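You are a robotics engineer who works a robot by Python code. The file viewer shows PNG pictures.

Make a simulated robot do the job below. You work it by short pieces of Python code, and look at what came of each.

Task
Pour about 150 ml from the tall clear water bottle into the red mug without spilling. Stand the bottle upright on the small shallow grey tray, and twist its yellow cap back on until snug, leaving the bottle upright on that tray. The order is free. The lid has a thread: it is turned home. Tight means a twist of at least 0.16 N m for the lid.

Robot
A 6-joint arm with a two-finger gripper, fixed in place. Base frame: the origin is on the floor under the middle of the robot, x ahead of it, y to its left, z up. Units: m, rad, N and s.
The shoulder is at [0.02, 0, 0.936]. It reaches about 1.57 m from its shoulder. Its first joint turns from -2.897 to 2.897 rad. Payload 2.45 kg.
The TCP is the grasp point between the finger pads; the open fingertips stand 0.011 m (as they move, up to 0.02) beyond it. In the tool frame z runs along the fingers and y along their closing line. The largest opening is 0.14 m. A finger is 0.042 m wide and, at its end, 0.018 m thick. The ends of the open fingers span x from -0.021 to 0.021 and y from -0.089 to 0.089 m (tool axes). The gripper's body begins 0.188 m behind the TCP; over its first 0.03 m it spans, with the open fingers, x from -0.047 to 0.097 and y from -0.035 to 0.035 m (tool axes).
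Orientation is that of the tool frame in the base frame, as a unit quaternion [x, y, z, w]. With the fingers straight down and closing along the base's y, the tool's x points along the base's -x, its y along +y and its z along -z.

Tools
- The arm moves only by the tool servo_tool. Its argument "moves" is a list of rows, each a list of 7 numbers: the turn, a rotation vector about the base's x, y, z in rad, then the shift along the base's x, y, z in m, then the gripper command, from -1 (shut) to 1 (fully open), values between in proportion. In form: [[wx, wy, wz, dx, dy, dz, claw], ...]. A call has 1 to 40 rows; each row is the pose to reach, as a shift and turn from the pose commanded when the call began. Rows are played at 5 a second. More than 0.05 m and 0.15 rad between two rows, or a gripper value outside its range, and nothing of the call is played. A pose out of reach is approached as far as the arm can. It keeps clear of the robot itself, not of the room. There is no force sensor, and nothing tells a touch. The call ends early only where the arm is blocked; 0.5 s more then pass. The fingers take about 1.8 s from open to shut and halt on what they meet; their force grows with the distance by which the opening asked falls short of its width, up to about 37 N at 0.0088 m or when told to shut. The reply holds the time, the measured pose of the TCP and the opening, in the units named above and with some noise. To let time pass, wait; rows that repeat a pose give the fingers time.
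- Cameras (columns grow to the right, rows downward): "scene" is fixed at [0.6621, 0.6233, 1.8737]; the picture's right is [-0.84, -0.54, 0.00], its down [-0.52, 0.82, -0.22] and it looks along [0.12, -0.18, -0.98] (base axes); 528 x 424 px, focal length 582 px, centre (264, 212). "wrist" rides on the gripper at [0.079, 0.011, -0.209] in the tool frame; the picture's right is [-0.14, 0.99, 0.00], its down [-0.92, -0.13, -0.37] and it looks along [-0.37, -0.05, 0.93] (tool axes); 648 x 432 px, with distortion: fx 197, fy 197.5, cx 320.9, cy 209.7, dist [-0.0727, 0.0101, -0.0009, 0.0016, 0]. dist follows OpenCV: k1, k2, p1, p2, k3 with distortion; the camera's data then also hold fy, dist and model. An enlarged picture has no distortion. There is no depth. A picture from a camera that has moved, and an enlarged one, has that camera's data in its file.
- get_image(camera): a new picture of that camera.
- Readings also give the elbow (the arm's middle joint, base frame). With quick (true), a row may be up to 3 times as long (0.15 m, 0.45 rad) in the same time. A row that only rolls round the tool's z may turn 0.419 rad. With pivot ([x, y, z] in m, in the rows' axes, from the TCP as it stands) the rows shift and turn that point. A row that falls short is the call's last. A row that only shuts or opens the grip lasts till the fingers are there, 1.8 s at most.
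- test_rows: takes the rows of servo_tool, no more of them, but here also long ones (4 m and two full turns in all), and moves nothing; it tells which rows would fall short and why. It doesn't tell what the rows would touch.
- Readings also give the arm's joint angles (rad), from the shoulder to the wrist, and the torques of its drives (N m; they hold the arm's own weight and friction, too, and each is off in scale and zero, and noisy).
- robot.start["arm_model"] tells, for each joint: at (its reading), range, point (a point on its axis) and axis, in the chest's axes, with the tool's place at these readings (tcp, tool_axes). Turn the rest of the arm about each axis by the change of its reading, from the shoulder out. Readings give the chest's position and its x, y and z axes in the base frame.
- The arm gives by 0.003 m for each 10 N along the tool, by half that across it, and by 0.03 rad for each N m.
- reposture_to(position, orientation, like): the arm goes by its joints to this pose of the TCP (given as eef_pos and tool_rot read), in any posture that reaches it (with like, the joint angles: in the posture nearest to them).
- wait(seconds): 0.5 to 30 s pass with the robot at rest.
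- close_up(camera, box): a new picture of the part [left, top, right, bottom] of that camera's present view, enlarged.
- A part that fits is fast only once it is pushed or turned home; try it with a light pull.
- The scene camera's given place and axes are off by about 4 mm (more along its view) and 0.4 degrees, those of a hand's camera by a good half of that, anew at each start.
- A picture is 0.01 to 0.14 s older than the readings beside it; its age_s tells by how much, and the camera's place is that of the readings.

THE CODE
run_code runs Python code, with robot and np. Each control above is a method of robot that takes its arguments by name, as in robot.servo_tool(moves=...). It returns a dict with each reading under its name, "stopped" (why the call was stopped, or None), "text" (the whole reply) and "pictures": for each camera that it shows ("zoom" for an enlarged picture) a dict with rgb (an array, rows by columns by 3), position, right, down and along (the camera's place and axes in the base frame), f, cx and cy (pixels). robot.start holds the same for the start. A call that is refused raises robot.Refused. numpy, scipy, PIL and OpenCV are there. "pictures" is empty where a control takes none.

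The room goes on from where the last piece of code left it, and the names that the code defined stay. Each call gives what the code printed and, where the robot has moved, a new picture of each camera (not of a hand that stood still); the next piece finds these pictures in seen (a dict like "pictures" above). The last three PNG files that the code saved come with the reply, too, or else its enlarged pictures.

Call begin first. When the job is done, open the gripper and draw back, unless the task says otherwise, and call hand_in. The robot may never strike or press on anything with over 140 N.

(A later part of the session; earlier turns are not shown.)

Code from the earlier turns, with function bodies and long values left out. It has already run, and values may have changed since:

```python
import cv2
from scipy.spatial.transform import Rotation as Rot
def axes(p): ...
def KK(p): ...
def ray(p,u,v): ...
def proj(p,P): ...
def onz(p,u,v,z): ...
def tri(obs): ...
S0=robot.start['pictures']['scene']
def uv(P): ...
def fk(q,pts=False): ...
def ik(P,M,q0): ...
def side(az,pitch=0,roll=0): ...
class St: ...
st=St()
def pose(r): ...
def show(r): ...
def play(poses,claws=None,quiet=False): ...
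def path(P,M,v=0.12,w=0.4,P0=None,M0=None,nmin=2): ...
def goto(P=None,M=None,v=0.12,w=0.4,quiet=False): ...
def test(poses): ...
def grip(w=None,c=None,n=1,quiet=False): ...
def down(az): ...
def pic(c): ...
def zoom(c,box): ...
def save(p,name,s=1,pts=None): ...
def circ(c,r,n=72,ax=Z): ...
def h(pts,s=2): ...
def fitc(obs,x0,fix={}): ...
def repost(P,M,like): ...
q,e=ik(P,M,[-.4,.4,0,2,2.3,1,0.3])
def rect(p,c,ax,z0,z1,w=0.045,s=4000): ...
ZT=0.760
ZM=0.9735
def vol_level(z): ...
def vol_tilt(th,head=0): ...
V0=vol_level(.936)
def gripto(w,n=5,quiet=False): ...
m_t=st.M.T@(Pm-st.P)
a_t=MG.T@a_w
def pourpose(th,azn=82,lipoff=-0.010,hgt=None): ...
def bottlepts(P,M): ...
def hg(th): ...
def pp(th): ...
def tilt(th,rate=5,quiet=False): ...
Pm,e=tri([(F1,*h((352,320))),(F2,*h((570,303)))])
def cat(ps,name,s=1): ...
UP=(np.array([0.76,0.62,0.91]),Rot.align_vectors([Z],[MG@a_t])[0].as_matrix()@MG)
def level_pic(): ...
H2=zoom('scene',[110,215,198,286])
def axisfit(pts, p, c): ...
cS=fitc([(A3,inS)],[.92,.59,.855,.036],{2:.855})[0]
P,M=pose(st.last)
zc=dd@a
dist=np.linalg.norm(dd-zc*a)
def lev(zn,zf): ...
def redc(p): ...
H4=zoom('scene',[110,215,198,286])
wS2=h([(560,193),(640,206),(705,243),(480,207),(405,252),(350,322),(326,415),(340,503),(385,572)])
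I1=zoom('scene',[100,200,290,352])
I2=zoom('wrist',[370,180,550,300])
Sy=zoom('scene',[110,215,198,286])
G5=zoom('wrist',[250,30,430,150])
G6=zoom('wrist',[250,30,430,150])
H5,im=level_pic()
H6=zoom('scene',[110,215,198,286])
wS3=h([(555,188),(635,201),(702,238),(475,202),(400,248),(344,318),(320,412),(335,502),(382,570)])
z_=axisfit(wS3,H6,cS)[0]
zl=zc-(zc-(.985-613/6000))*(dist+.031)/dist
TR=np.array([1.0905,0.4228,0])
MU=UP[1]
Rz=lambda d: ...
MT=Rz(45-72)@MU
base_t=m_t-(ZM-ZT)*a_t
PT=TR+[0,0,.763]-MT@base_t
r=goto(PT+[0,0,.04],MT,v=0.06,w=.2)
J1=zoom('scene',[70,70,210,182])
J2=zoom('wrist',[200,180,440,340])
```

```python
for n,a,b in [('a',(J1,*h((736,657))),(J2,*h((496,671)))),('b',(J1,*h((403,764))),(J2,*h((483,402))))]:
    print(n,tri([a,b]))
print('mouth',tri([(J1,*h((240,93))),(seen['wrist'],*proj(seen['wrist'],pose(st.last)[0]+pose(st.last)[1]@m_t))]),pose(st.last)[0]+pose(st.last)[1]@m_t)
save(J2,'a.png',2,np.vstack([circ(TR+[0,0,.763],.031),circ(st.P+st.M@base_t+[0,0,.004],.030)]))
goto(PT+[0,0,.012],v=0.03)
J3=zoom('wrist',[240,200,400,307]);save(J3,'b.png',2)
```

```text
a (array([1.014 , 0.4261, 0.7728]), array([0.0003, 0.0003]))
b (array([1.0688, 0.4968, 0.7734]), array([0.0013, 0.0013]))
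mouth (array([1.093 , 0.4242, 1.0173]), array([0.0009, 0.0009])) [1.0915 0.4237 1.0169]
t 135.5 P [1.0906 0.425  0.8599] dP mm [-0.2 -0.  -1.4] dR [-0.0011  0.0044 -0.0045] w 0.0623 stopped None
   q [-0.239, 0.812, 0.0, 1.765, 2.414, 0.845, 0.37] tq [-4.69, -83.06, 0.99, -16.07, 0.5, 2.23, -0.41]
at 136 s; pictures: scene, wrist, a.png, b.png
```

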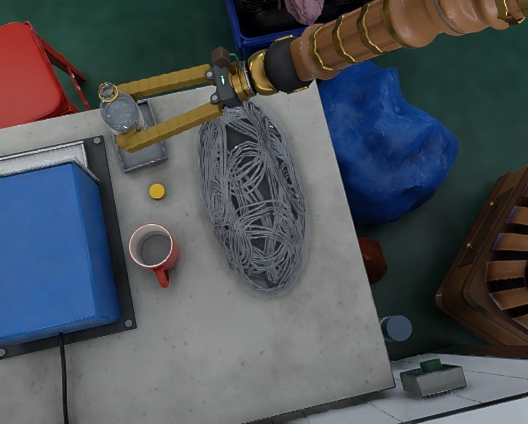

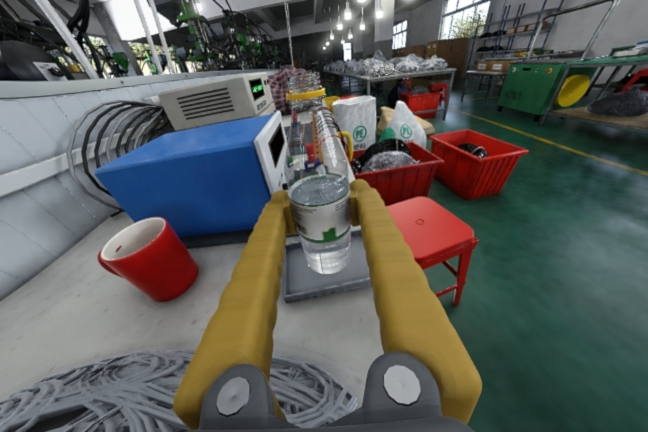

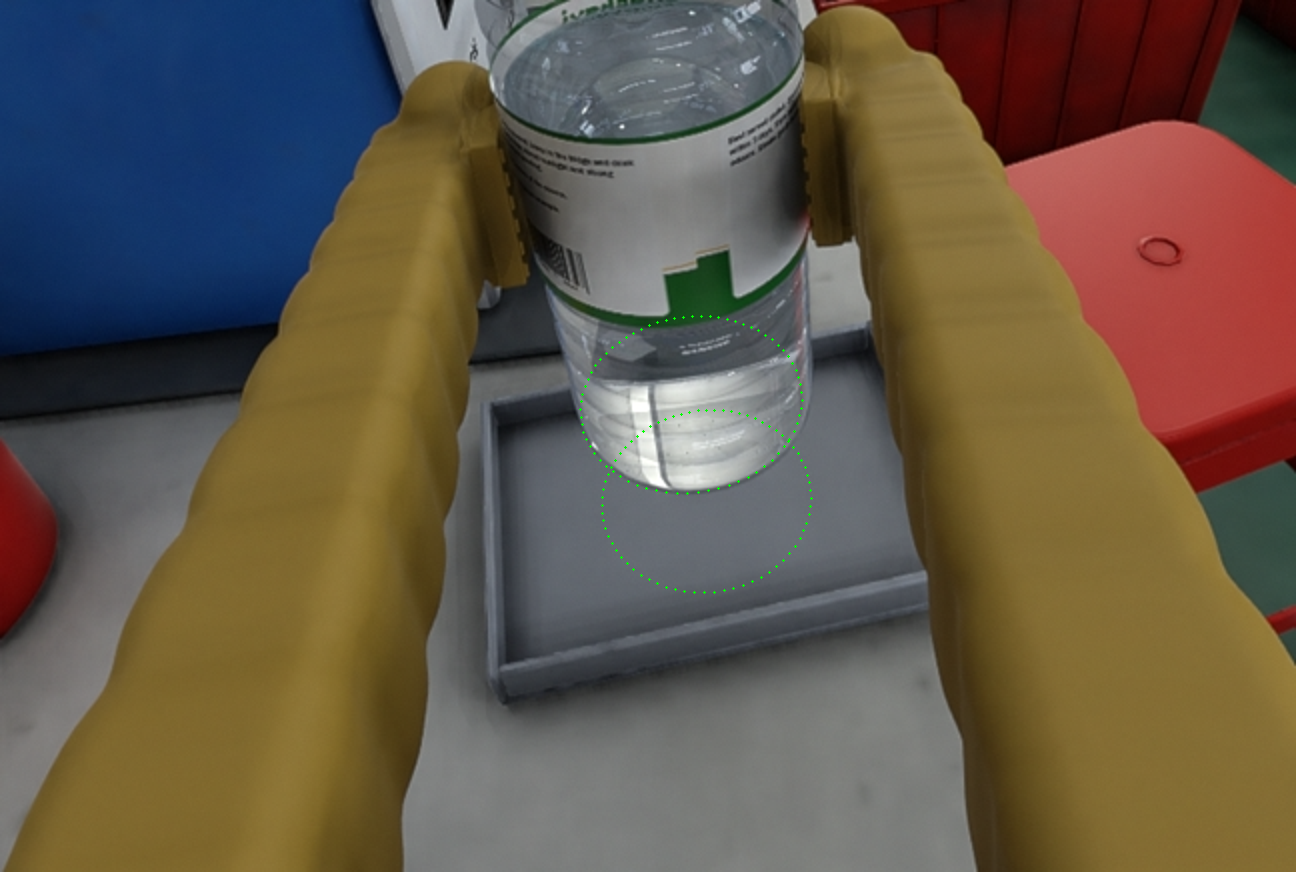

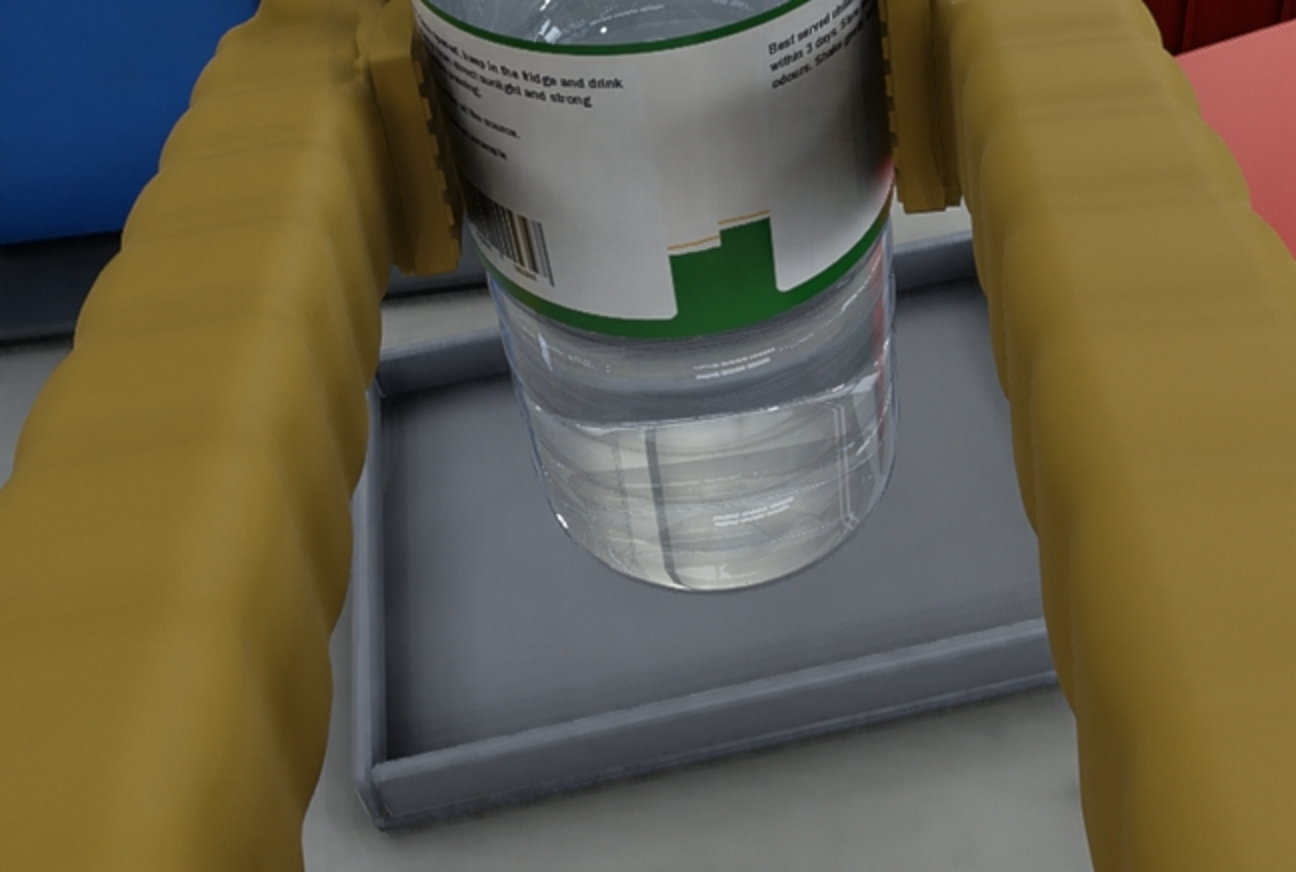

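```python
goto(PT+[0.0005,0,.005],v=0.02)
for i in range(8):
    r=goto(st.P-[0,0,.0012],v=0.01,quiet=True);tq=r['joint torques']
    print(round(st.P[2],4),r['eef_pos'],tq)
    if tq[5]<1.3: break
```

```text
t 136.3 P [1.09   0.4245 0.8548] dP mm [-1.3 -0.5  0.5] dR [ 0.0015  0.0024 -0.0032] w 0.0623 stopped None
   q [-0.239, 0.82, 0.0, 1.765, 2.419, 0.852, 0.363] tq [-5.2, -83.33, 1.98, -15.59, 0.56, 2.23, -0.35]
0.8531 [1.0918, 0.4256, 0.8524] [-4.98, -83.45, 1.22, -15.75, 0.55, 2.18, -0.43]
0.8519 [1.093, 0.4253, 0.8526] [-5.24, -83.35, 2.0, -15.72, 0.5, 2.16, -0.44]
0.8507 [1.0905, 0.4251, 0.8506] [-4.88, -82.49, 1.1, -15.24, 0.61, 2.15, -0.45]
0.8495 [1.0908, 0.424, 0.8494] [-5.69, -83.07, 1.55, -15.64, 0.7, 2.21, -0.38]
0.8483 [1.091, 0.4241, 0.8492] [-4.77, -74.77, 1.37, -12.36, 0.28, 0.21, -0.39]
at 139 s; pictures: scene, wrist
```

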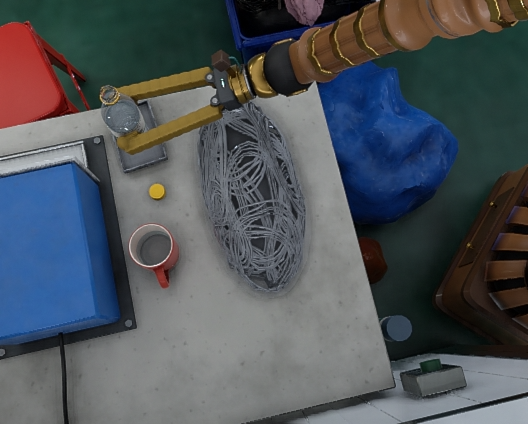

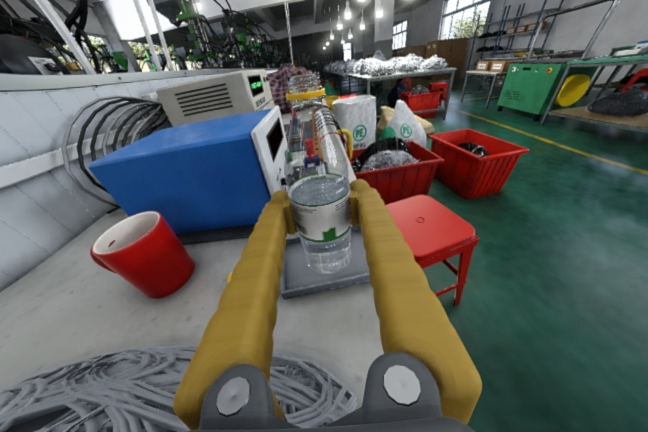

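```python
gripto(0.07,6,True);gripto(0.105,4,True)
K0=zoom('wrist',[250,55,370,135])
r=goto(st.P-0.10*st.M[:,2]+[0,0,.01],v=0.05)
def around(c,P,w=108):
    p=S0 if c=='scene' else pic('wrist');u,v=proj(p,P);H=w*p['rgb'].shape[0]/p['rgb'].shape[1]
    W_,H_=p['rgb'].shape[1],p['rgb'].shape[0]
    l=min(max(0,u-w/2),W_-w);t=min(max(0,v-H/2),H_-H)
    return zoom(c,[l,t,l+w,t+H])
MO=np.array([1.092,.423,.977])
K1=around('wrist',MO-[0,0,.01]);K2=around('scene',MO-[0,0,.04],88)
save(K0,'a.png',2);save(K1,'b.png',2);save(K2,'c.png',2)
```

```text
t 146.6 P [1.0217 0.3573 0.8832] dP mm [-1.1  0.4 -0.9] dR [-0.0029  0.0024 -0.0009] w 0.1049 stopped None
   q [-0.178, 0.717, 0.0, 1.939, 2.391, 0.925, 0.323] tq [-4.79, -71.47, 1.95, -12.08, 0.22, 1.11, -0.43]
at 147 s; pictures: scene, wrist, a.png, b.png, c.png
```

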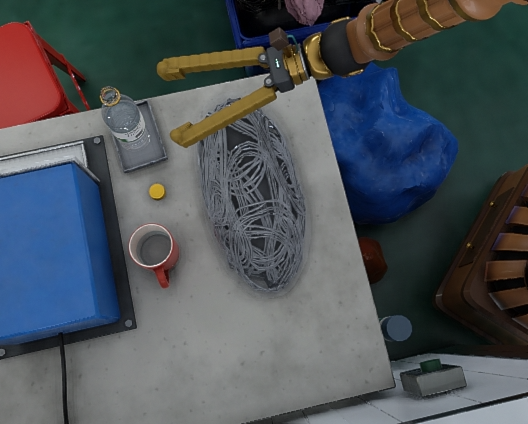

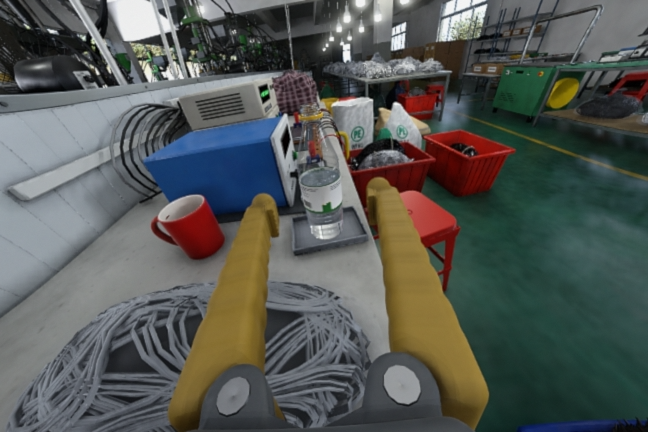

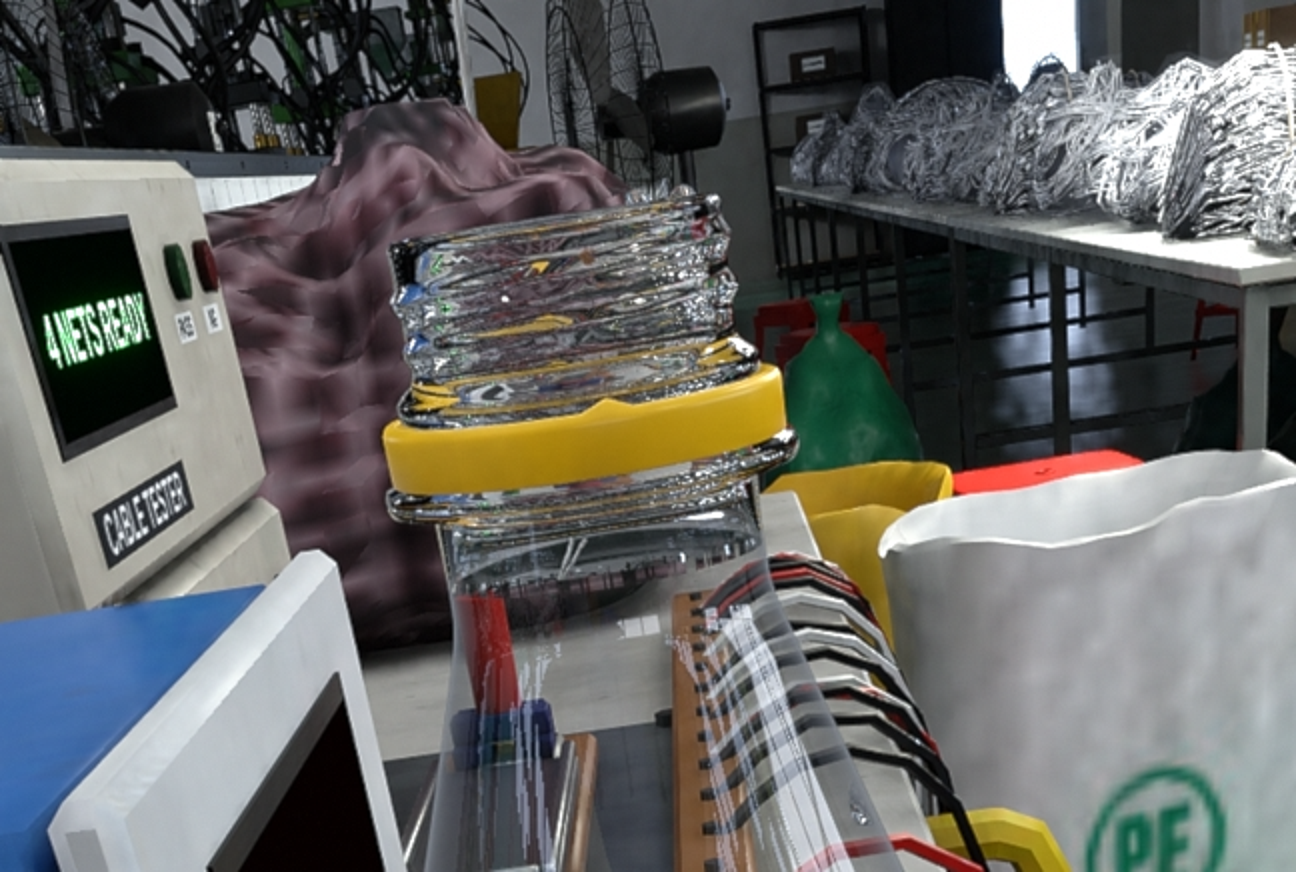

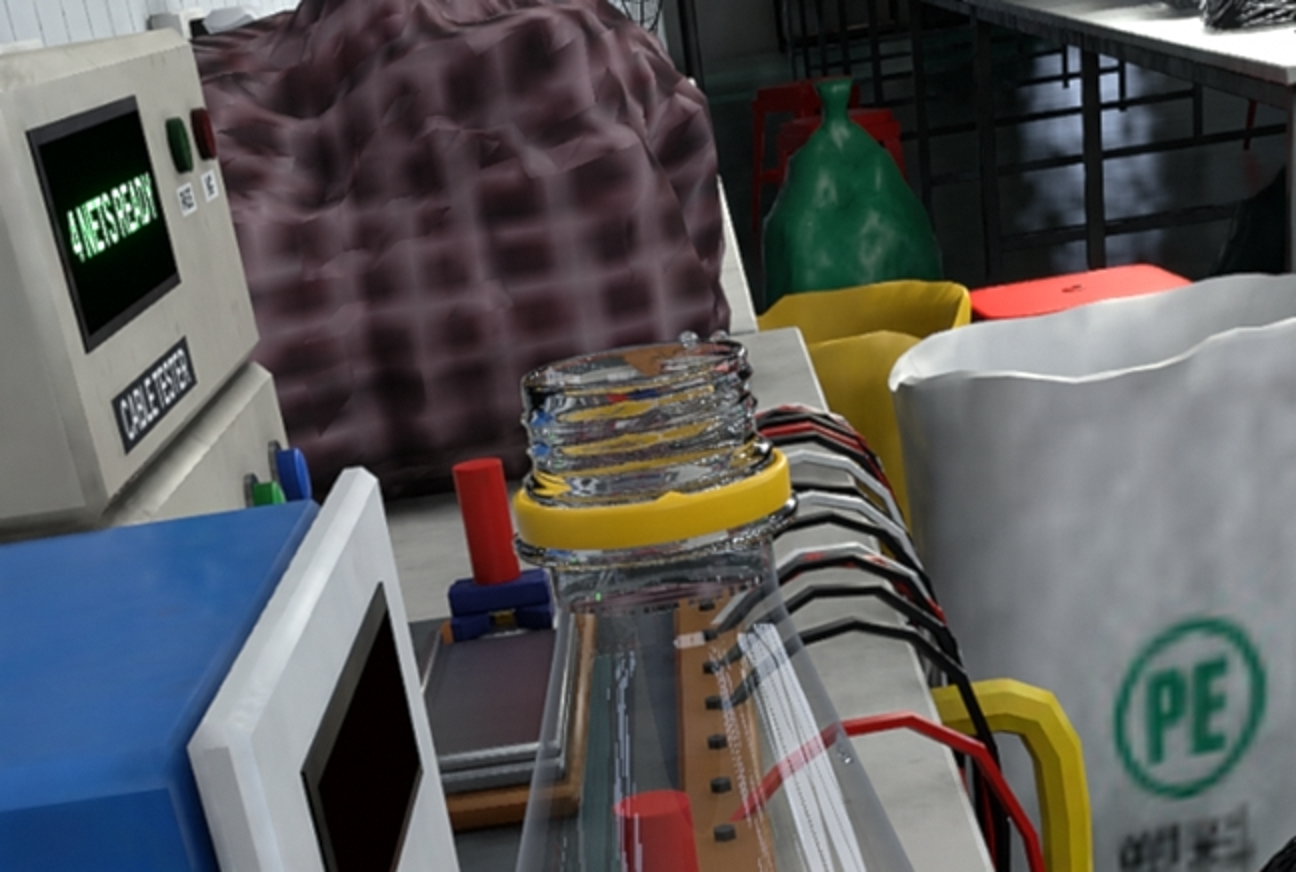

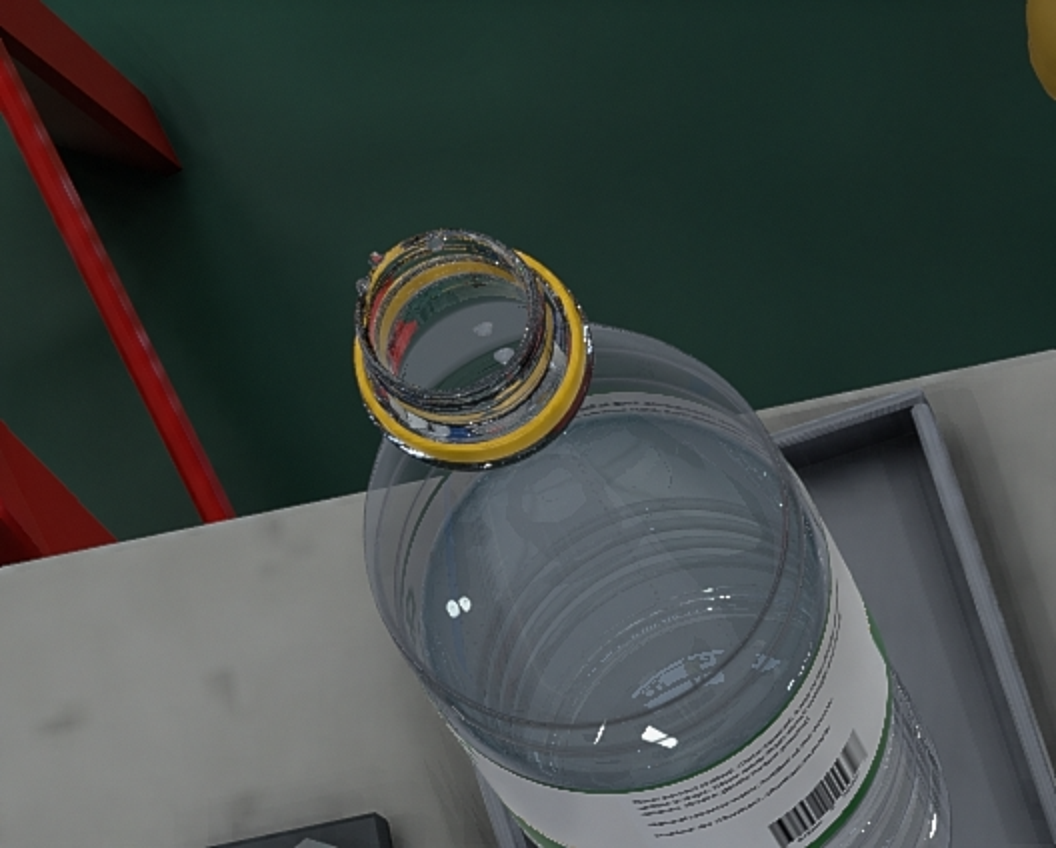

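```python
print(tri([(K2,*h((450,318))),(K1,*h((634,367))),(K0,*h((550,217)))]))
goto([0.86,0.40,1.06],side(50,0),v=0.1,quiet=True)
r=gripto(0.031,8)
L1=around('scene',st.P,88);save(L1,'a.png',2,[st.P+st.M@np.array([0,y,z]) for y in(-.0155,.0155) for z in (-.02,-.01,0,.01,.02)])
L2=around('wrist',st.P,108);save(L2,'b.png',2,[st.P+st.M@np.array([0,y,z]) for y in(-.0155,.0155) for z in (-.02,-.01,0,.01,.02)])
r=goto(M=side(50,0,70),w=0.6)
L3=around('scene',st.P,88);save(L3,'c.png',2,[st.P+st.M@np.array([0,y,z]) for y in(-.0155,.0155) for z in (-.02,-.01,0,.01,.02)])
```

```text
(array([1.0927, 0.4249, 0.9761]), array([0.0004, 0.001 , 0.0008]))
t 153.5 P [0.8603 0.4002 1.0605] dP mm [0.3 0.2 0.5] dR [-0.0013 -0.0006 -0.001 ] w 0.0309 stopped None
   q [-0.241, 0.483, 0.0, 2.204, 2.461, 1.21, 0.279] tq [-4.88, -56.29, 1.63, -11.53, 0.36, 1.35, -0.38]
t 156.0 P [0.8607 0.4003 1.0598] dP mm [ 0.7  0.3 -0.2] dR [ 0.0007 -0.002   0.0009] w 0.0309 stopped None
   q [-0.241, 0.485, 0.0, 2.203, 2.457, 1.213, 1.501] tq [-4.48, -57.06, 1.25, -11.93, 0.31, 1.33, -0.57]
at 156 s; pictures: scene, wrist, a.png, b.png, c.png
```

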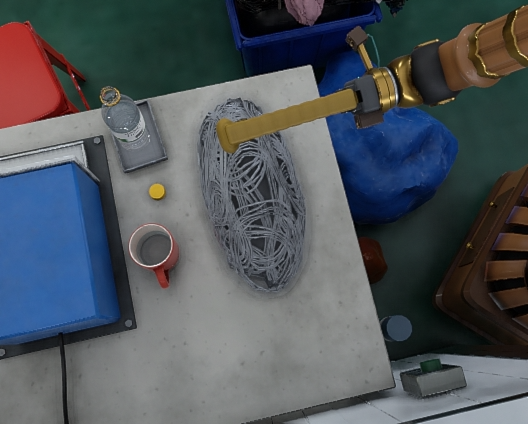

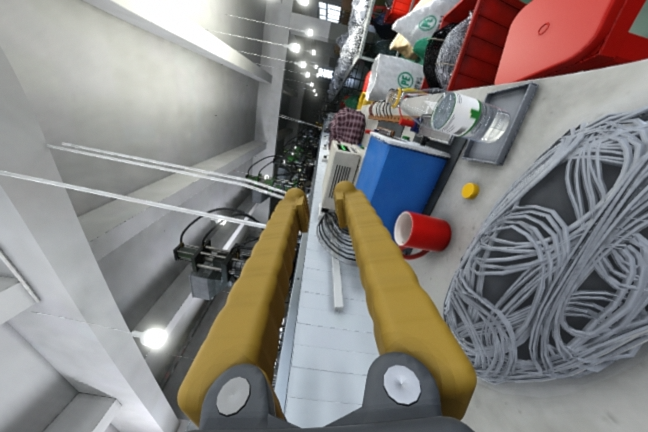

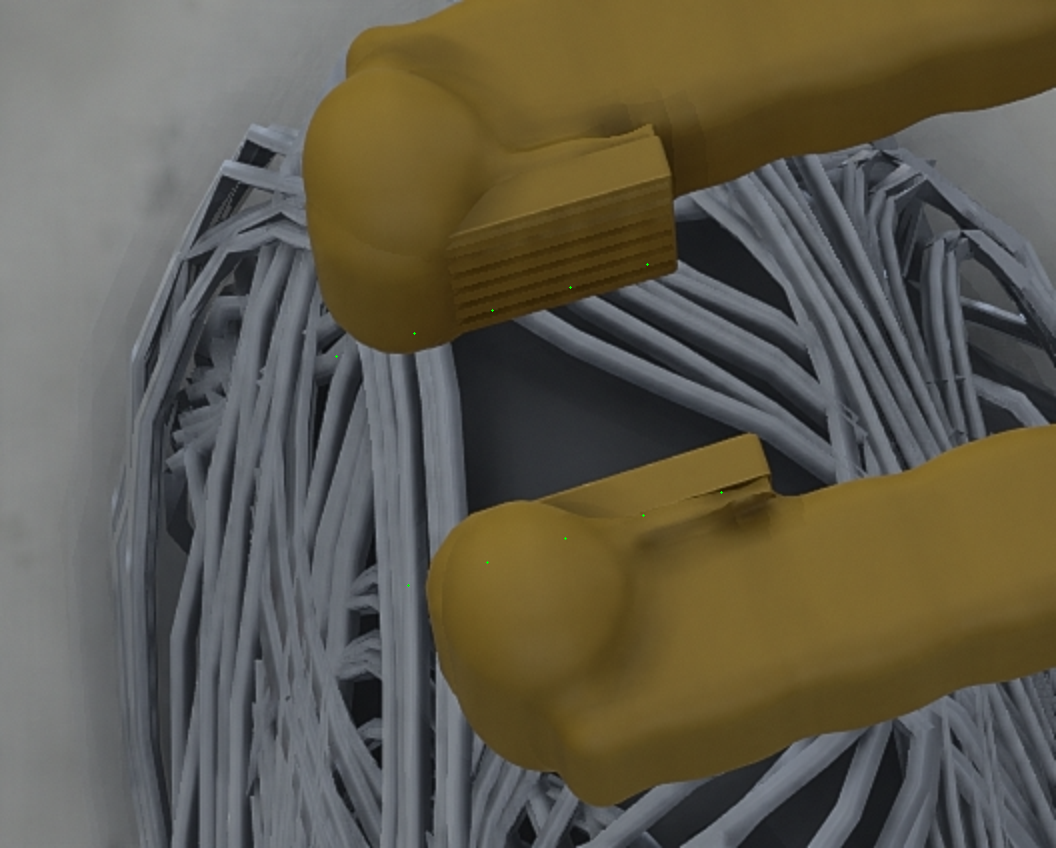

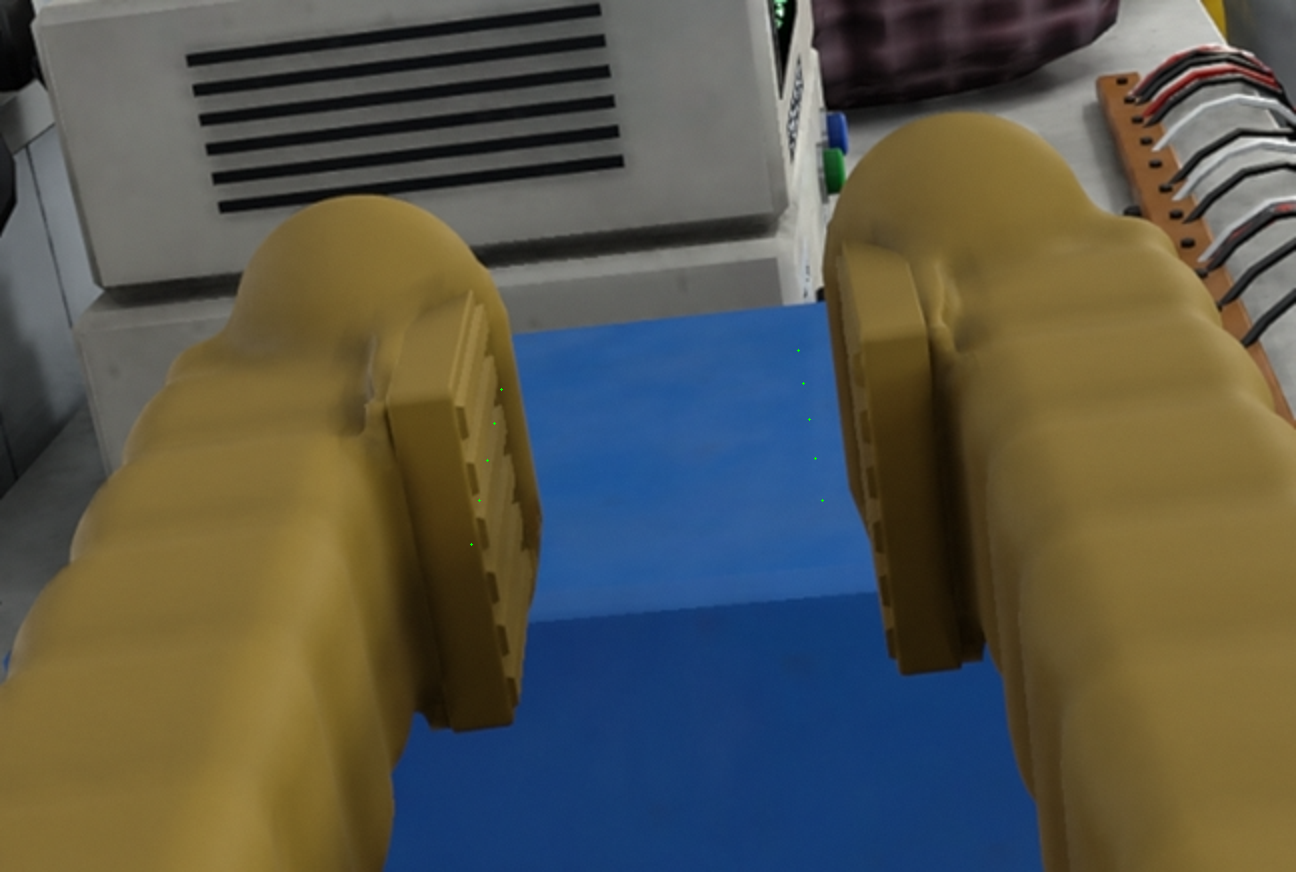

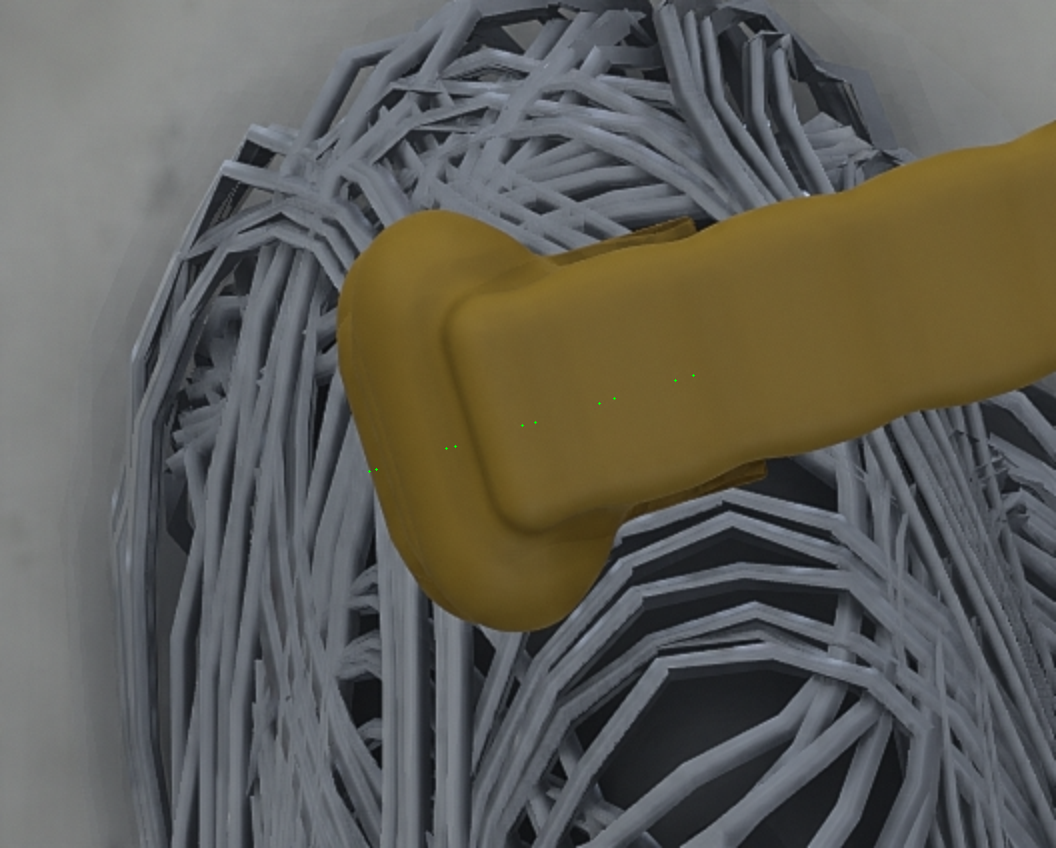

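```python
goto([0.74,0.32,1.14],side(45,15,20),v=0.12,w=.6,quiet=True)
P=np.array([0.80,0.36,1.14]);M=down(30)
q,e=ik(P,M,[-.45,.5,0,1.3,0,1.36,0]);print(q,e)
r=repost(P,M,q)
gripto(0.055,3,True)
CAP=np.array([0.991,0.495,0.773])
r=goto([CAP[0],CAP[1],1.03],down(45),v=0.12)
N1=around('wrist',CAP);save(N1,'a.png',2)
```

```text
Traceback (most recent call last):
  File "code31", line 1, in <module>
    goto([0.74,0.32,1.14],side(45,15,20),v=0.12,w=.6,quiet=True)
    ~~~~^^^^^^^^^^^^^^^^^^^^^^^^^^^^^^^^^^^^^^^^^^^^^^^^^^^^^^^^
  File "code5", line 25, in goto
    return play(path(st.P if P is None else P,st.M if M is None else M,v,w),quiet=quiet)
  File "code5", line 12, in play
    r=robot.servo_tool(moves=rows);st.last=r;st.claw=cs[-1]
Refused: row 4 steps farther than a row can; nothing moved
at 156 s; pictures: scene, wrist
```

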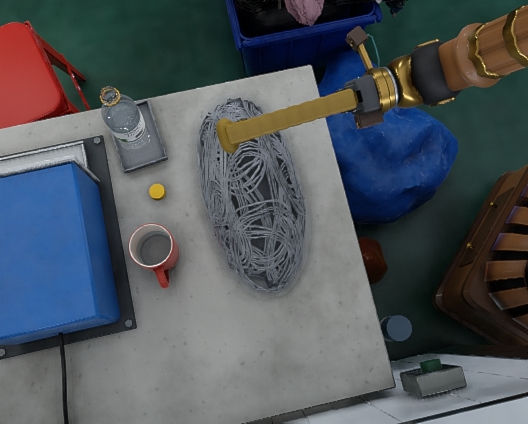

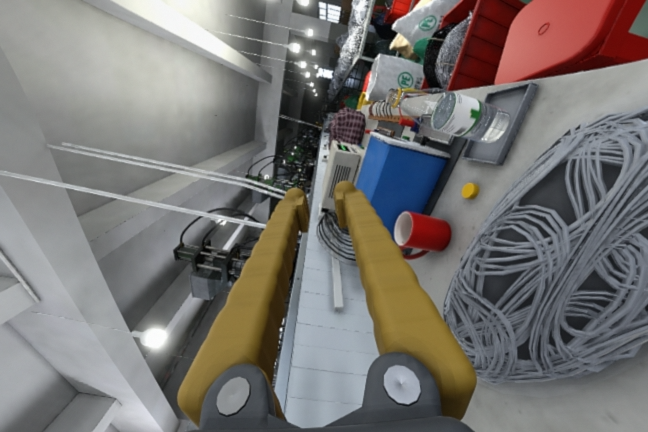

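```python
goto([0.76,0.32,1.14],side(55,15,20),v=0.12,w=.4,quiet=True)
P=np.array([0.78,0.33,1.14]);M=down(30)
q,e=ik(P,M,[-.45,.5,0,1.3,0,1.36,0]);print(q,e)
r=repost(P,M,q)
gripto(0.055,3,True)
CAP=np.array([0.991,0.495,0.773])
r=goto([CAP[0],CAP[1],1.04],down(45),v=0.12)
N1=around('wrist',CAP);save(N1,'a.png',2)
```

```text
[-0.4098  0.3547  0.      1.516   0.      1.2711 -0.1138] 6.897473316440039e-09
t 163.1 P [0.7792 0.3299 1.1398] dP mm [-0.8 -0.1 -0.2] dR [0.0019 0.0005 0.0047] w 0.0309 stopped None
   q [-0.408, 0.356, 0.0, 1.513, 0.0, 1.272, -0.117] tq [-5.35, -56.35, 1.88, -20.45, -0.24, -0.22, -0.41]
t 167.8 P [0.991  0.496  1.0387] dP mm [ 0.   1.  -1.3] dR [-0.0029 -0.0034 -0.0014] w 0.0548 stopped None
   q [-0.473, 0.808, 0.0, 0.895, -0.003, 1.44, -0.311] tq [-4.78, -84.47, 1.5, -20.73, -0.14, -0.3, -0.36]
at 168 s; pictures: scene, wrist, a.png
```

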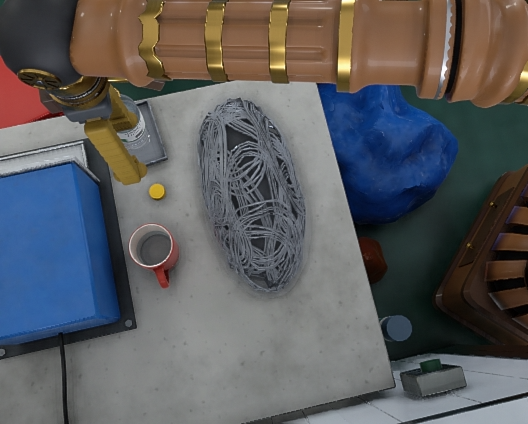

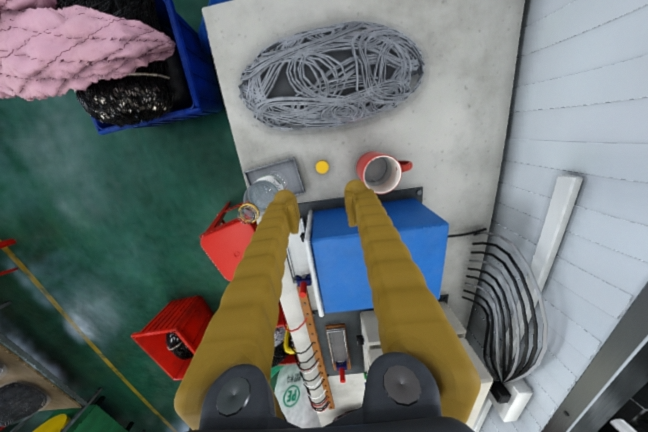

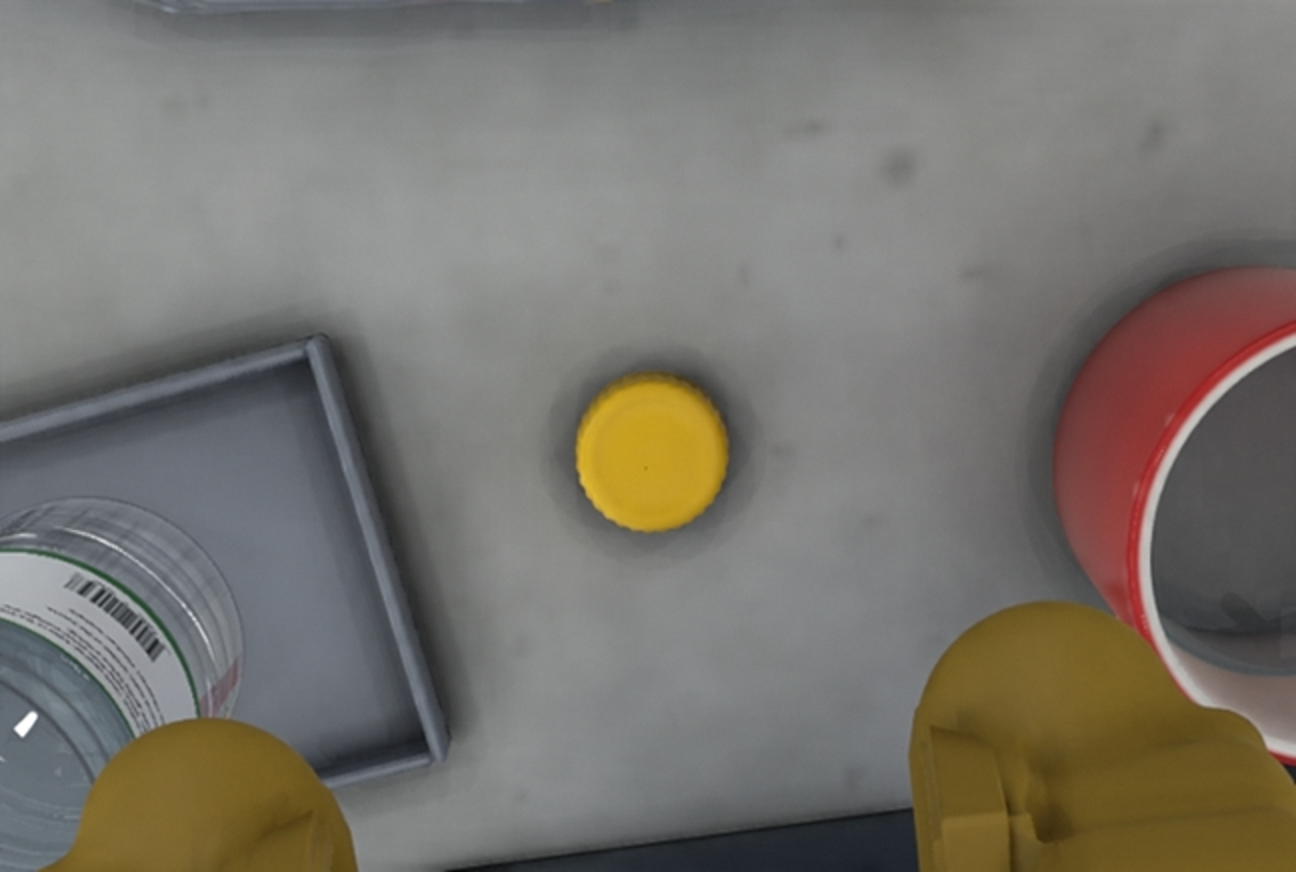

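```python
MO=np.array([1.0927,.4245,.9765])
gripto(0.075,3,True)
goto([MO[0],MO[1],1.04],down(45),v=0.08,quiet=True)
goto([MO[0],MO[1],1.02],v=0.04)
def roll_to(az,rate=1.0,quiet=True):
    n=max(2,int(np.ceil(abs(np.radians(az-st.az))/rate*5)))
    r=play([(st.P,down(a)) for a in np.linspace(st.az,az,n+1)[1:]],quiet=quiet);st.az=az;return r
st.az=45
def yellow(p,c,rad):
    a=p['rgb'].astype(float);u,v=proj(p,c);yy,xx=np.mgrid[:a.shape[0],:a.shape[1]]
    R=rad*p['f']/((c-p['position'])@p['along'])
    return ((a[...,0]-a[...,2]>80)&(a[...,1]>0.6*a[...,0])&((xx-u)**2+(yy-v)**2<R*R)).astype(np.uint8)
def hullfit(p,c,z,rad=.021):
    m=yellow(p,np.array([c[0],c[1],z]),rad);m=cv2.morphologyEx(m,cv2.MORPH_OPEN,np.ones((2,2),np.uint8))
    ys,xs=np.nonzero(m);hull=cv2.convexHull(np.c_[xs,ys].astype(np.int32))[:,0]
    x,s=fitc([(p,hull.astype(float))],[c[0],c[1],z,.015],{2:z});return x,s
cal=[]
for az in (135,45,-45,-135):
    r=roll_to(az)
    p=around('wrist',MO);x,s=hullfit(p,MO,.963)
    cal.append((az,p,x,pose(r)));print(az,x,round(s,5),r['eef_pos'],r['joint angles'])
cat([cal[0][1],cal[1][1]],'a.png',1.2);cat([cal[2][1],cal[3][1]],'b.png',1.2)
```

```text
t 172.8 P [1.0924 0.4254 1.0195] dP mm [-0.3  0.9 -0.5] dR [-0.0026  0.0011  0.0005] w 0.0749 stopped None
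   q [-0.377, 0.97, 0.0, 0.6, -0.002, 1.573, -0.407] tq [-5.36, -93.48, 1.04, -20.28, -0.06, -0.36, -0.37]
135 [1.0911 0.4255 0.963  0.0158] 0.00042 [1.0913, 0.4251, 1.0195] [-0.377, 0.97, 0.0, 0.602, -0.002, 1.573, -1.983]
45 [1.0929 0.4274 0.963  0.0157] 0.00068 [1.0915, 0.4249, 1.0195] [-0.377, 0.969, 0.0, 0.604, 0.0, 1.571, -0.407]
-45 [1.0936 0.4233 0.963  0.0156] 0.00065 [1.093, 0.4226, 1.0188] [-0.377, 0.965, 0.0, 0.613, 0.0, 1.564, 1.168]
-135 [1.0901 0.423  0.963  0.0157] 0.00069 [1.0932, 0.4244, 1.0195] [-0.375, 0.97, 0.0, 0.6, 0.003, 1.574, 2.737]
at 181 s; pictures: scene, wrist, a.png, b.png
```

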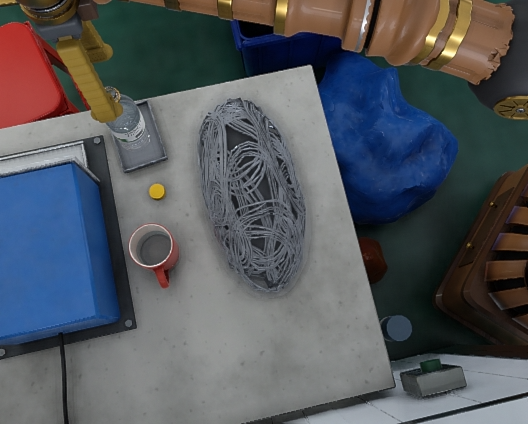

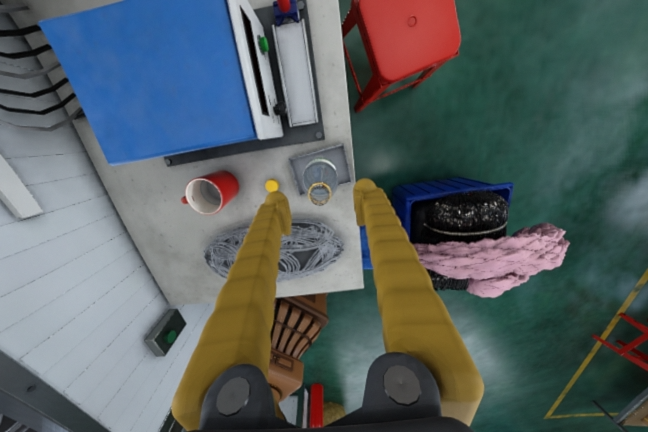

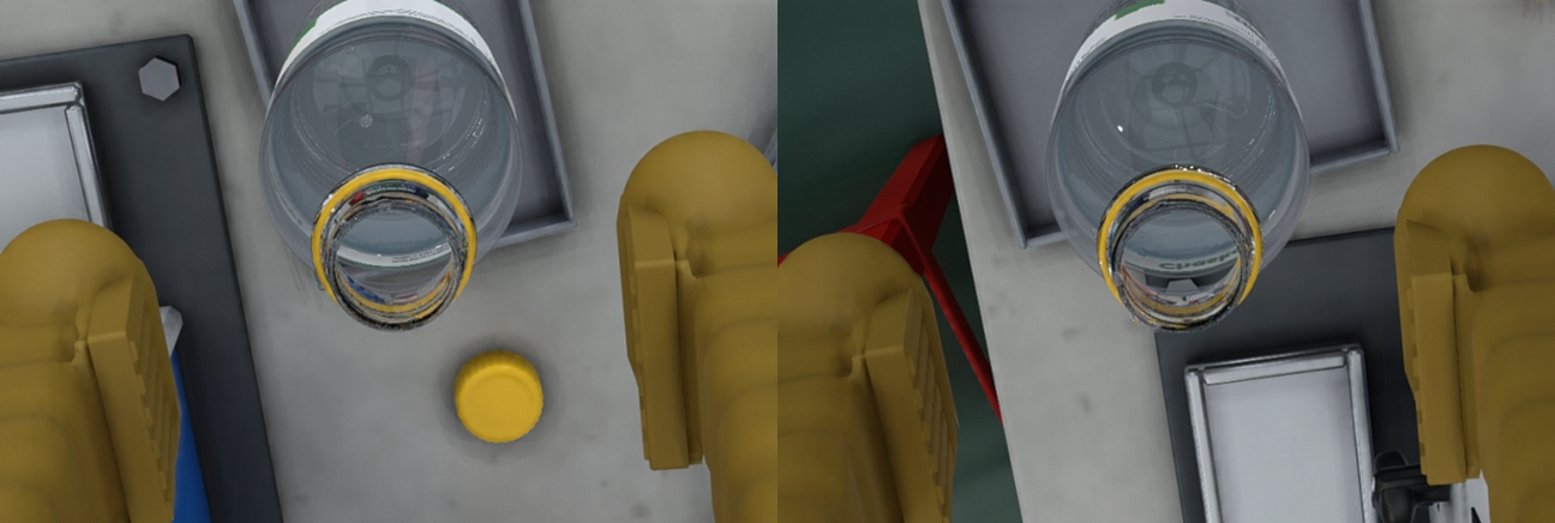

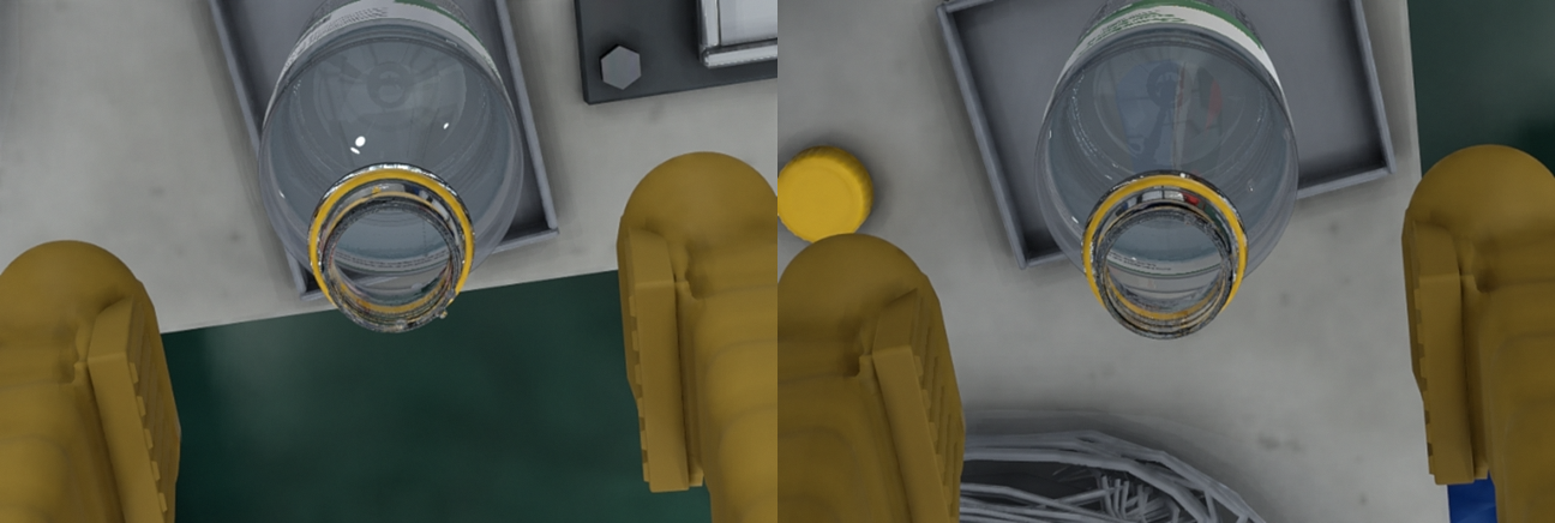

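```python
MO=np.array([1.0919,.4248,.9765])
goto(st.P+[0,0,.02],v=0.05,quiet=True)
goto([CAP[0],CAP[1],1.04],v=0.1,quiet=True)
roll_to(45,1.2)
gripto(0.048,3,True)
goto([CAP[0],CAP[1],0.90],v=0.08,quiet=True)
r=goto([CAP[0],CAP[1],0.815],v=0.06)
for i in range(3):
    p=around('wrist',CAP);print(hullfit(p,CAP,.767,.02))
save(p,'a.png',2,np.vstack([circ([CAP[0],CAP[1],.7725],.014,36),circ([CAP[0],CAP[1],.76],.015,36)]))
N2=p;N3=around('scene',CAP,88);save(N3,'b.png',2)
```

```text
t 193.0 P [0.9905 0.4957 0.8147] dP mm [-0.5  0.7 -0.3] dR [ 0.0008 -0.0018 -0.0032] w 0.0483 stopped None
   q [-0.471, 0.894, 0.0, 1.14, 0.002, 1.105, -0.311] tq [-5.28, -87.42, 1.6, -19.57, -0.17, -0.15, -0.36]
(array([0.9929, 0.4953, 0.767 , 0.0162]), np.float64(0.0006229924529489714))
(array([0.9929, 0.4954, 0.767 , 0.0162]), np.float64(0.0005907612282744394))
(array([0.9928, 0.4953, 0.767 , 0.0162]), np.float64(0.000601738785265878))
at 193 s; pictures: scene, wrist, a.png, b.png
```

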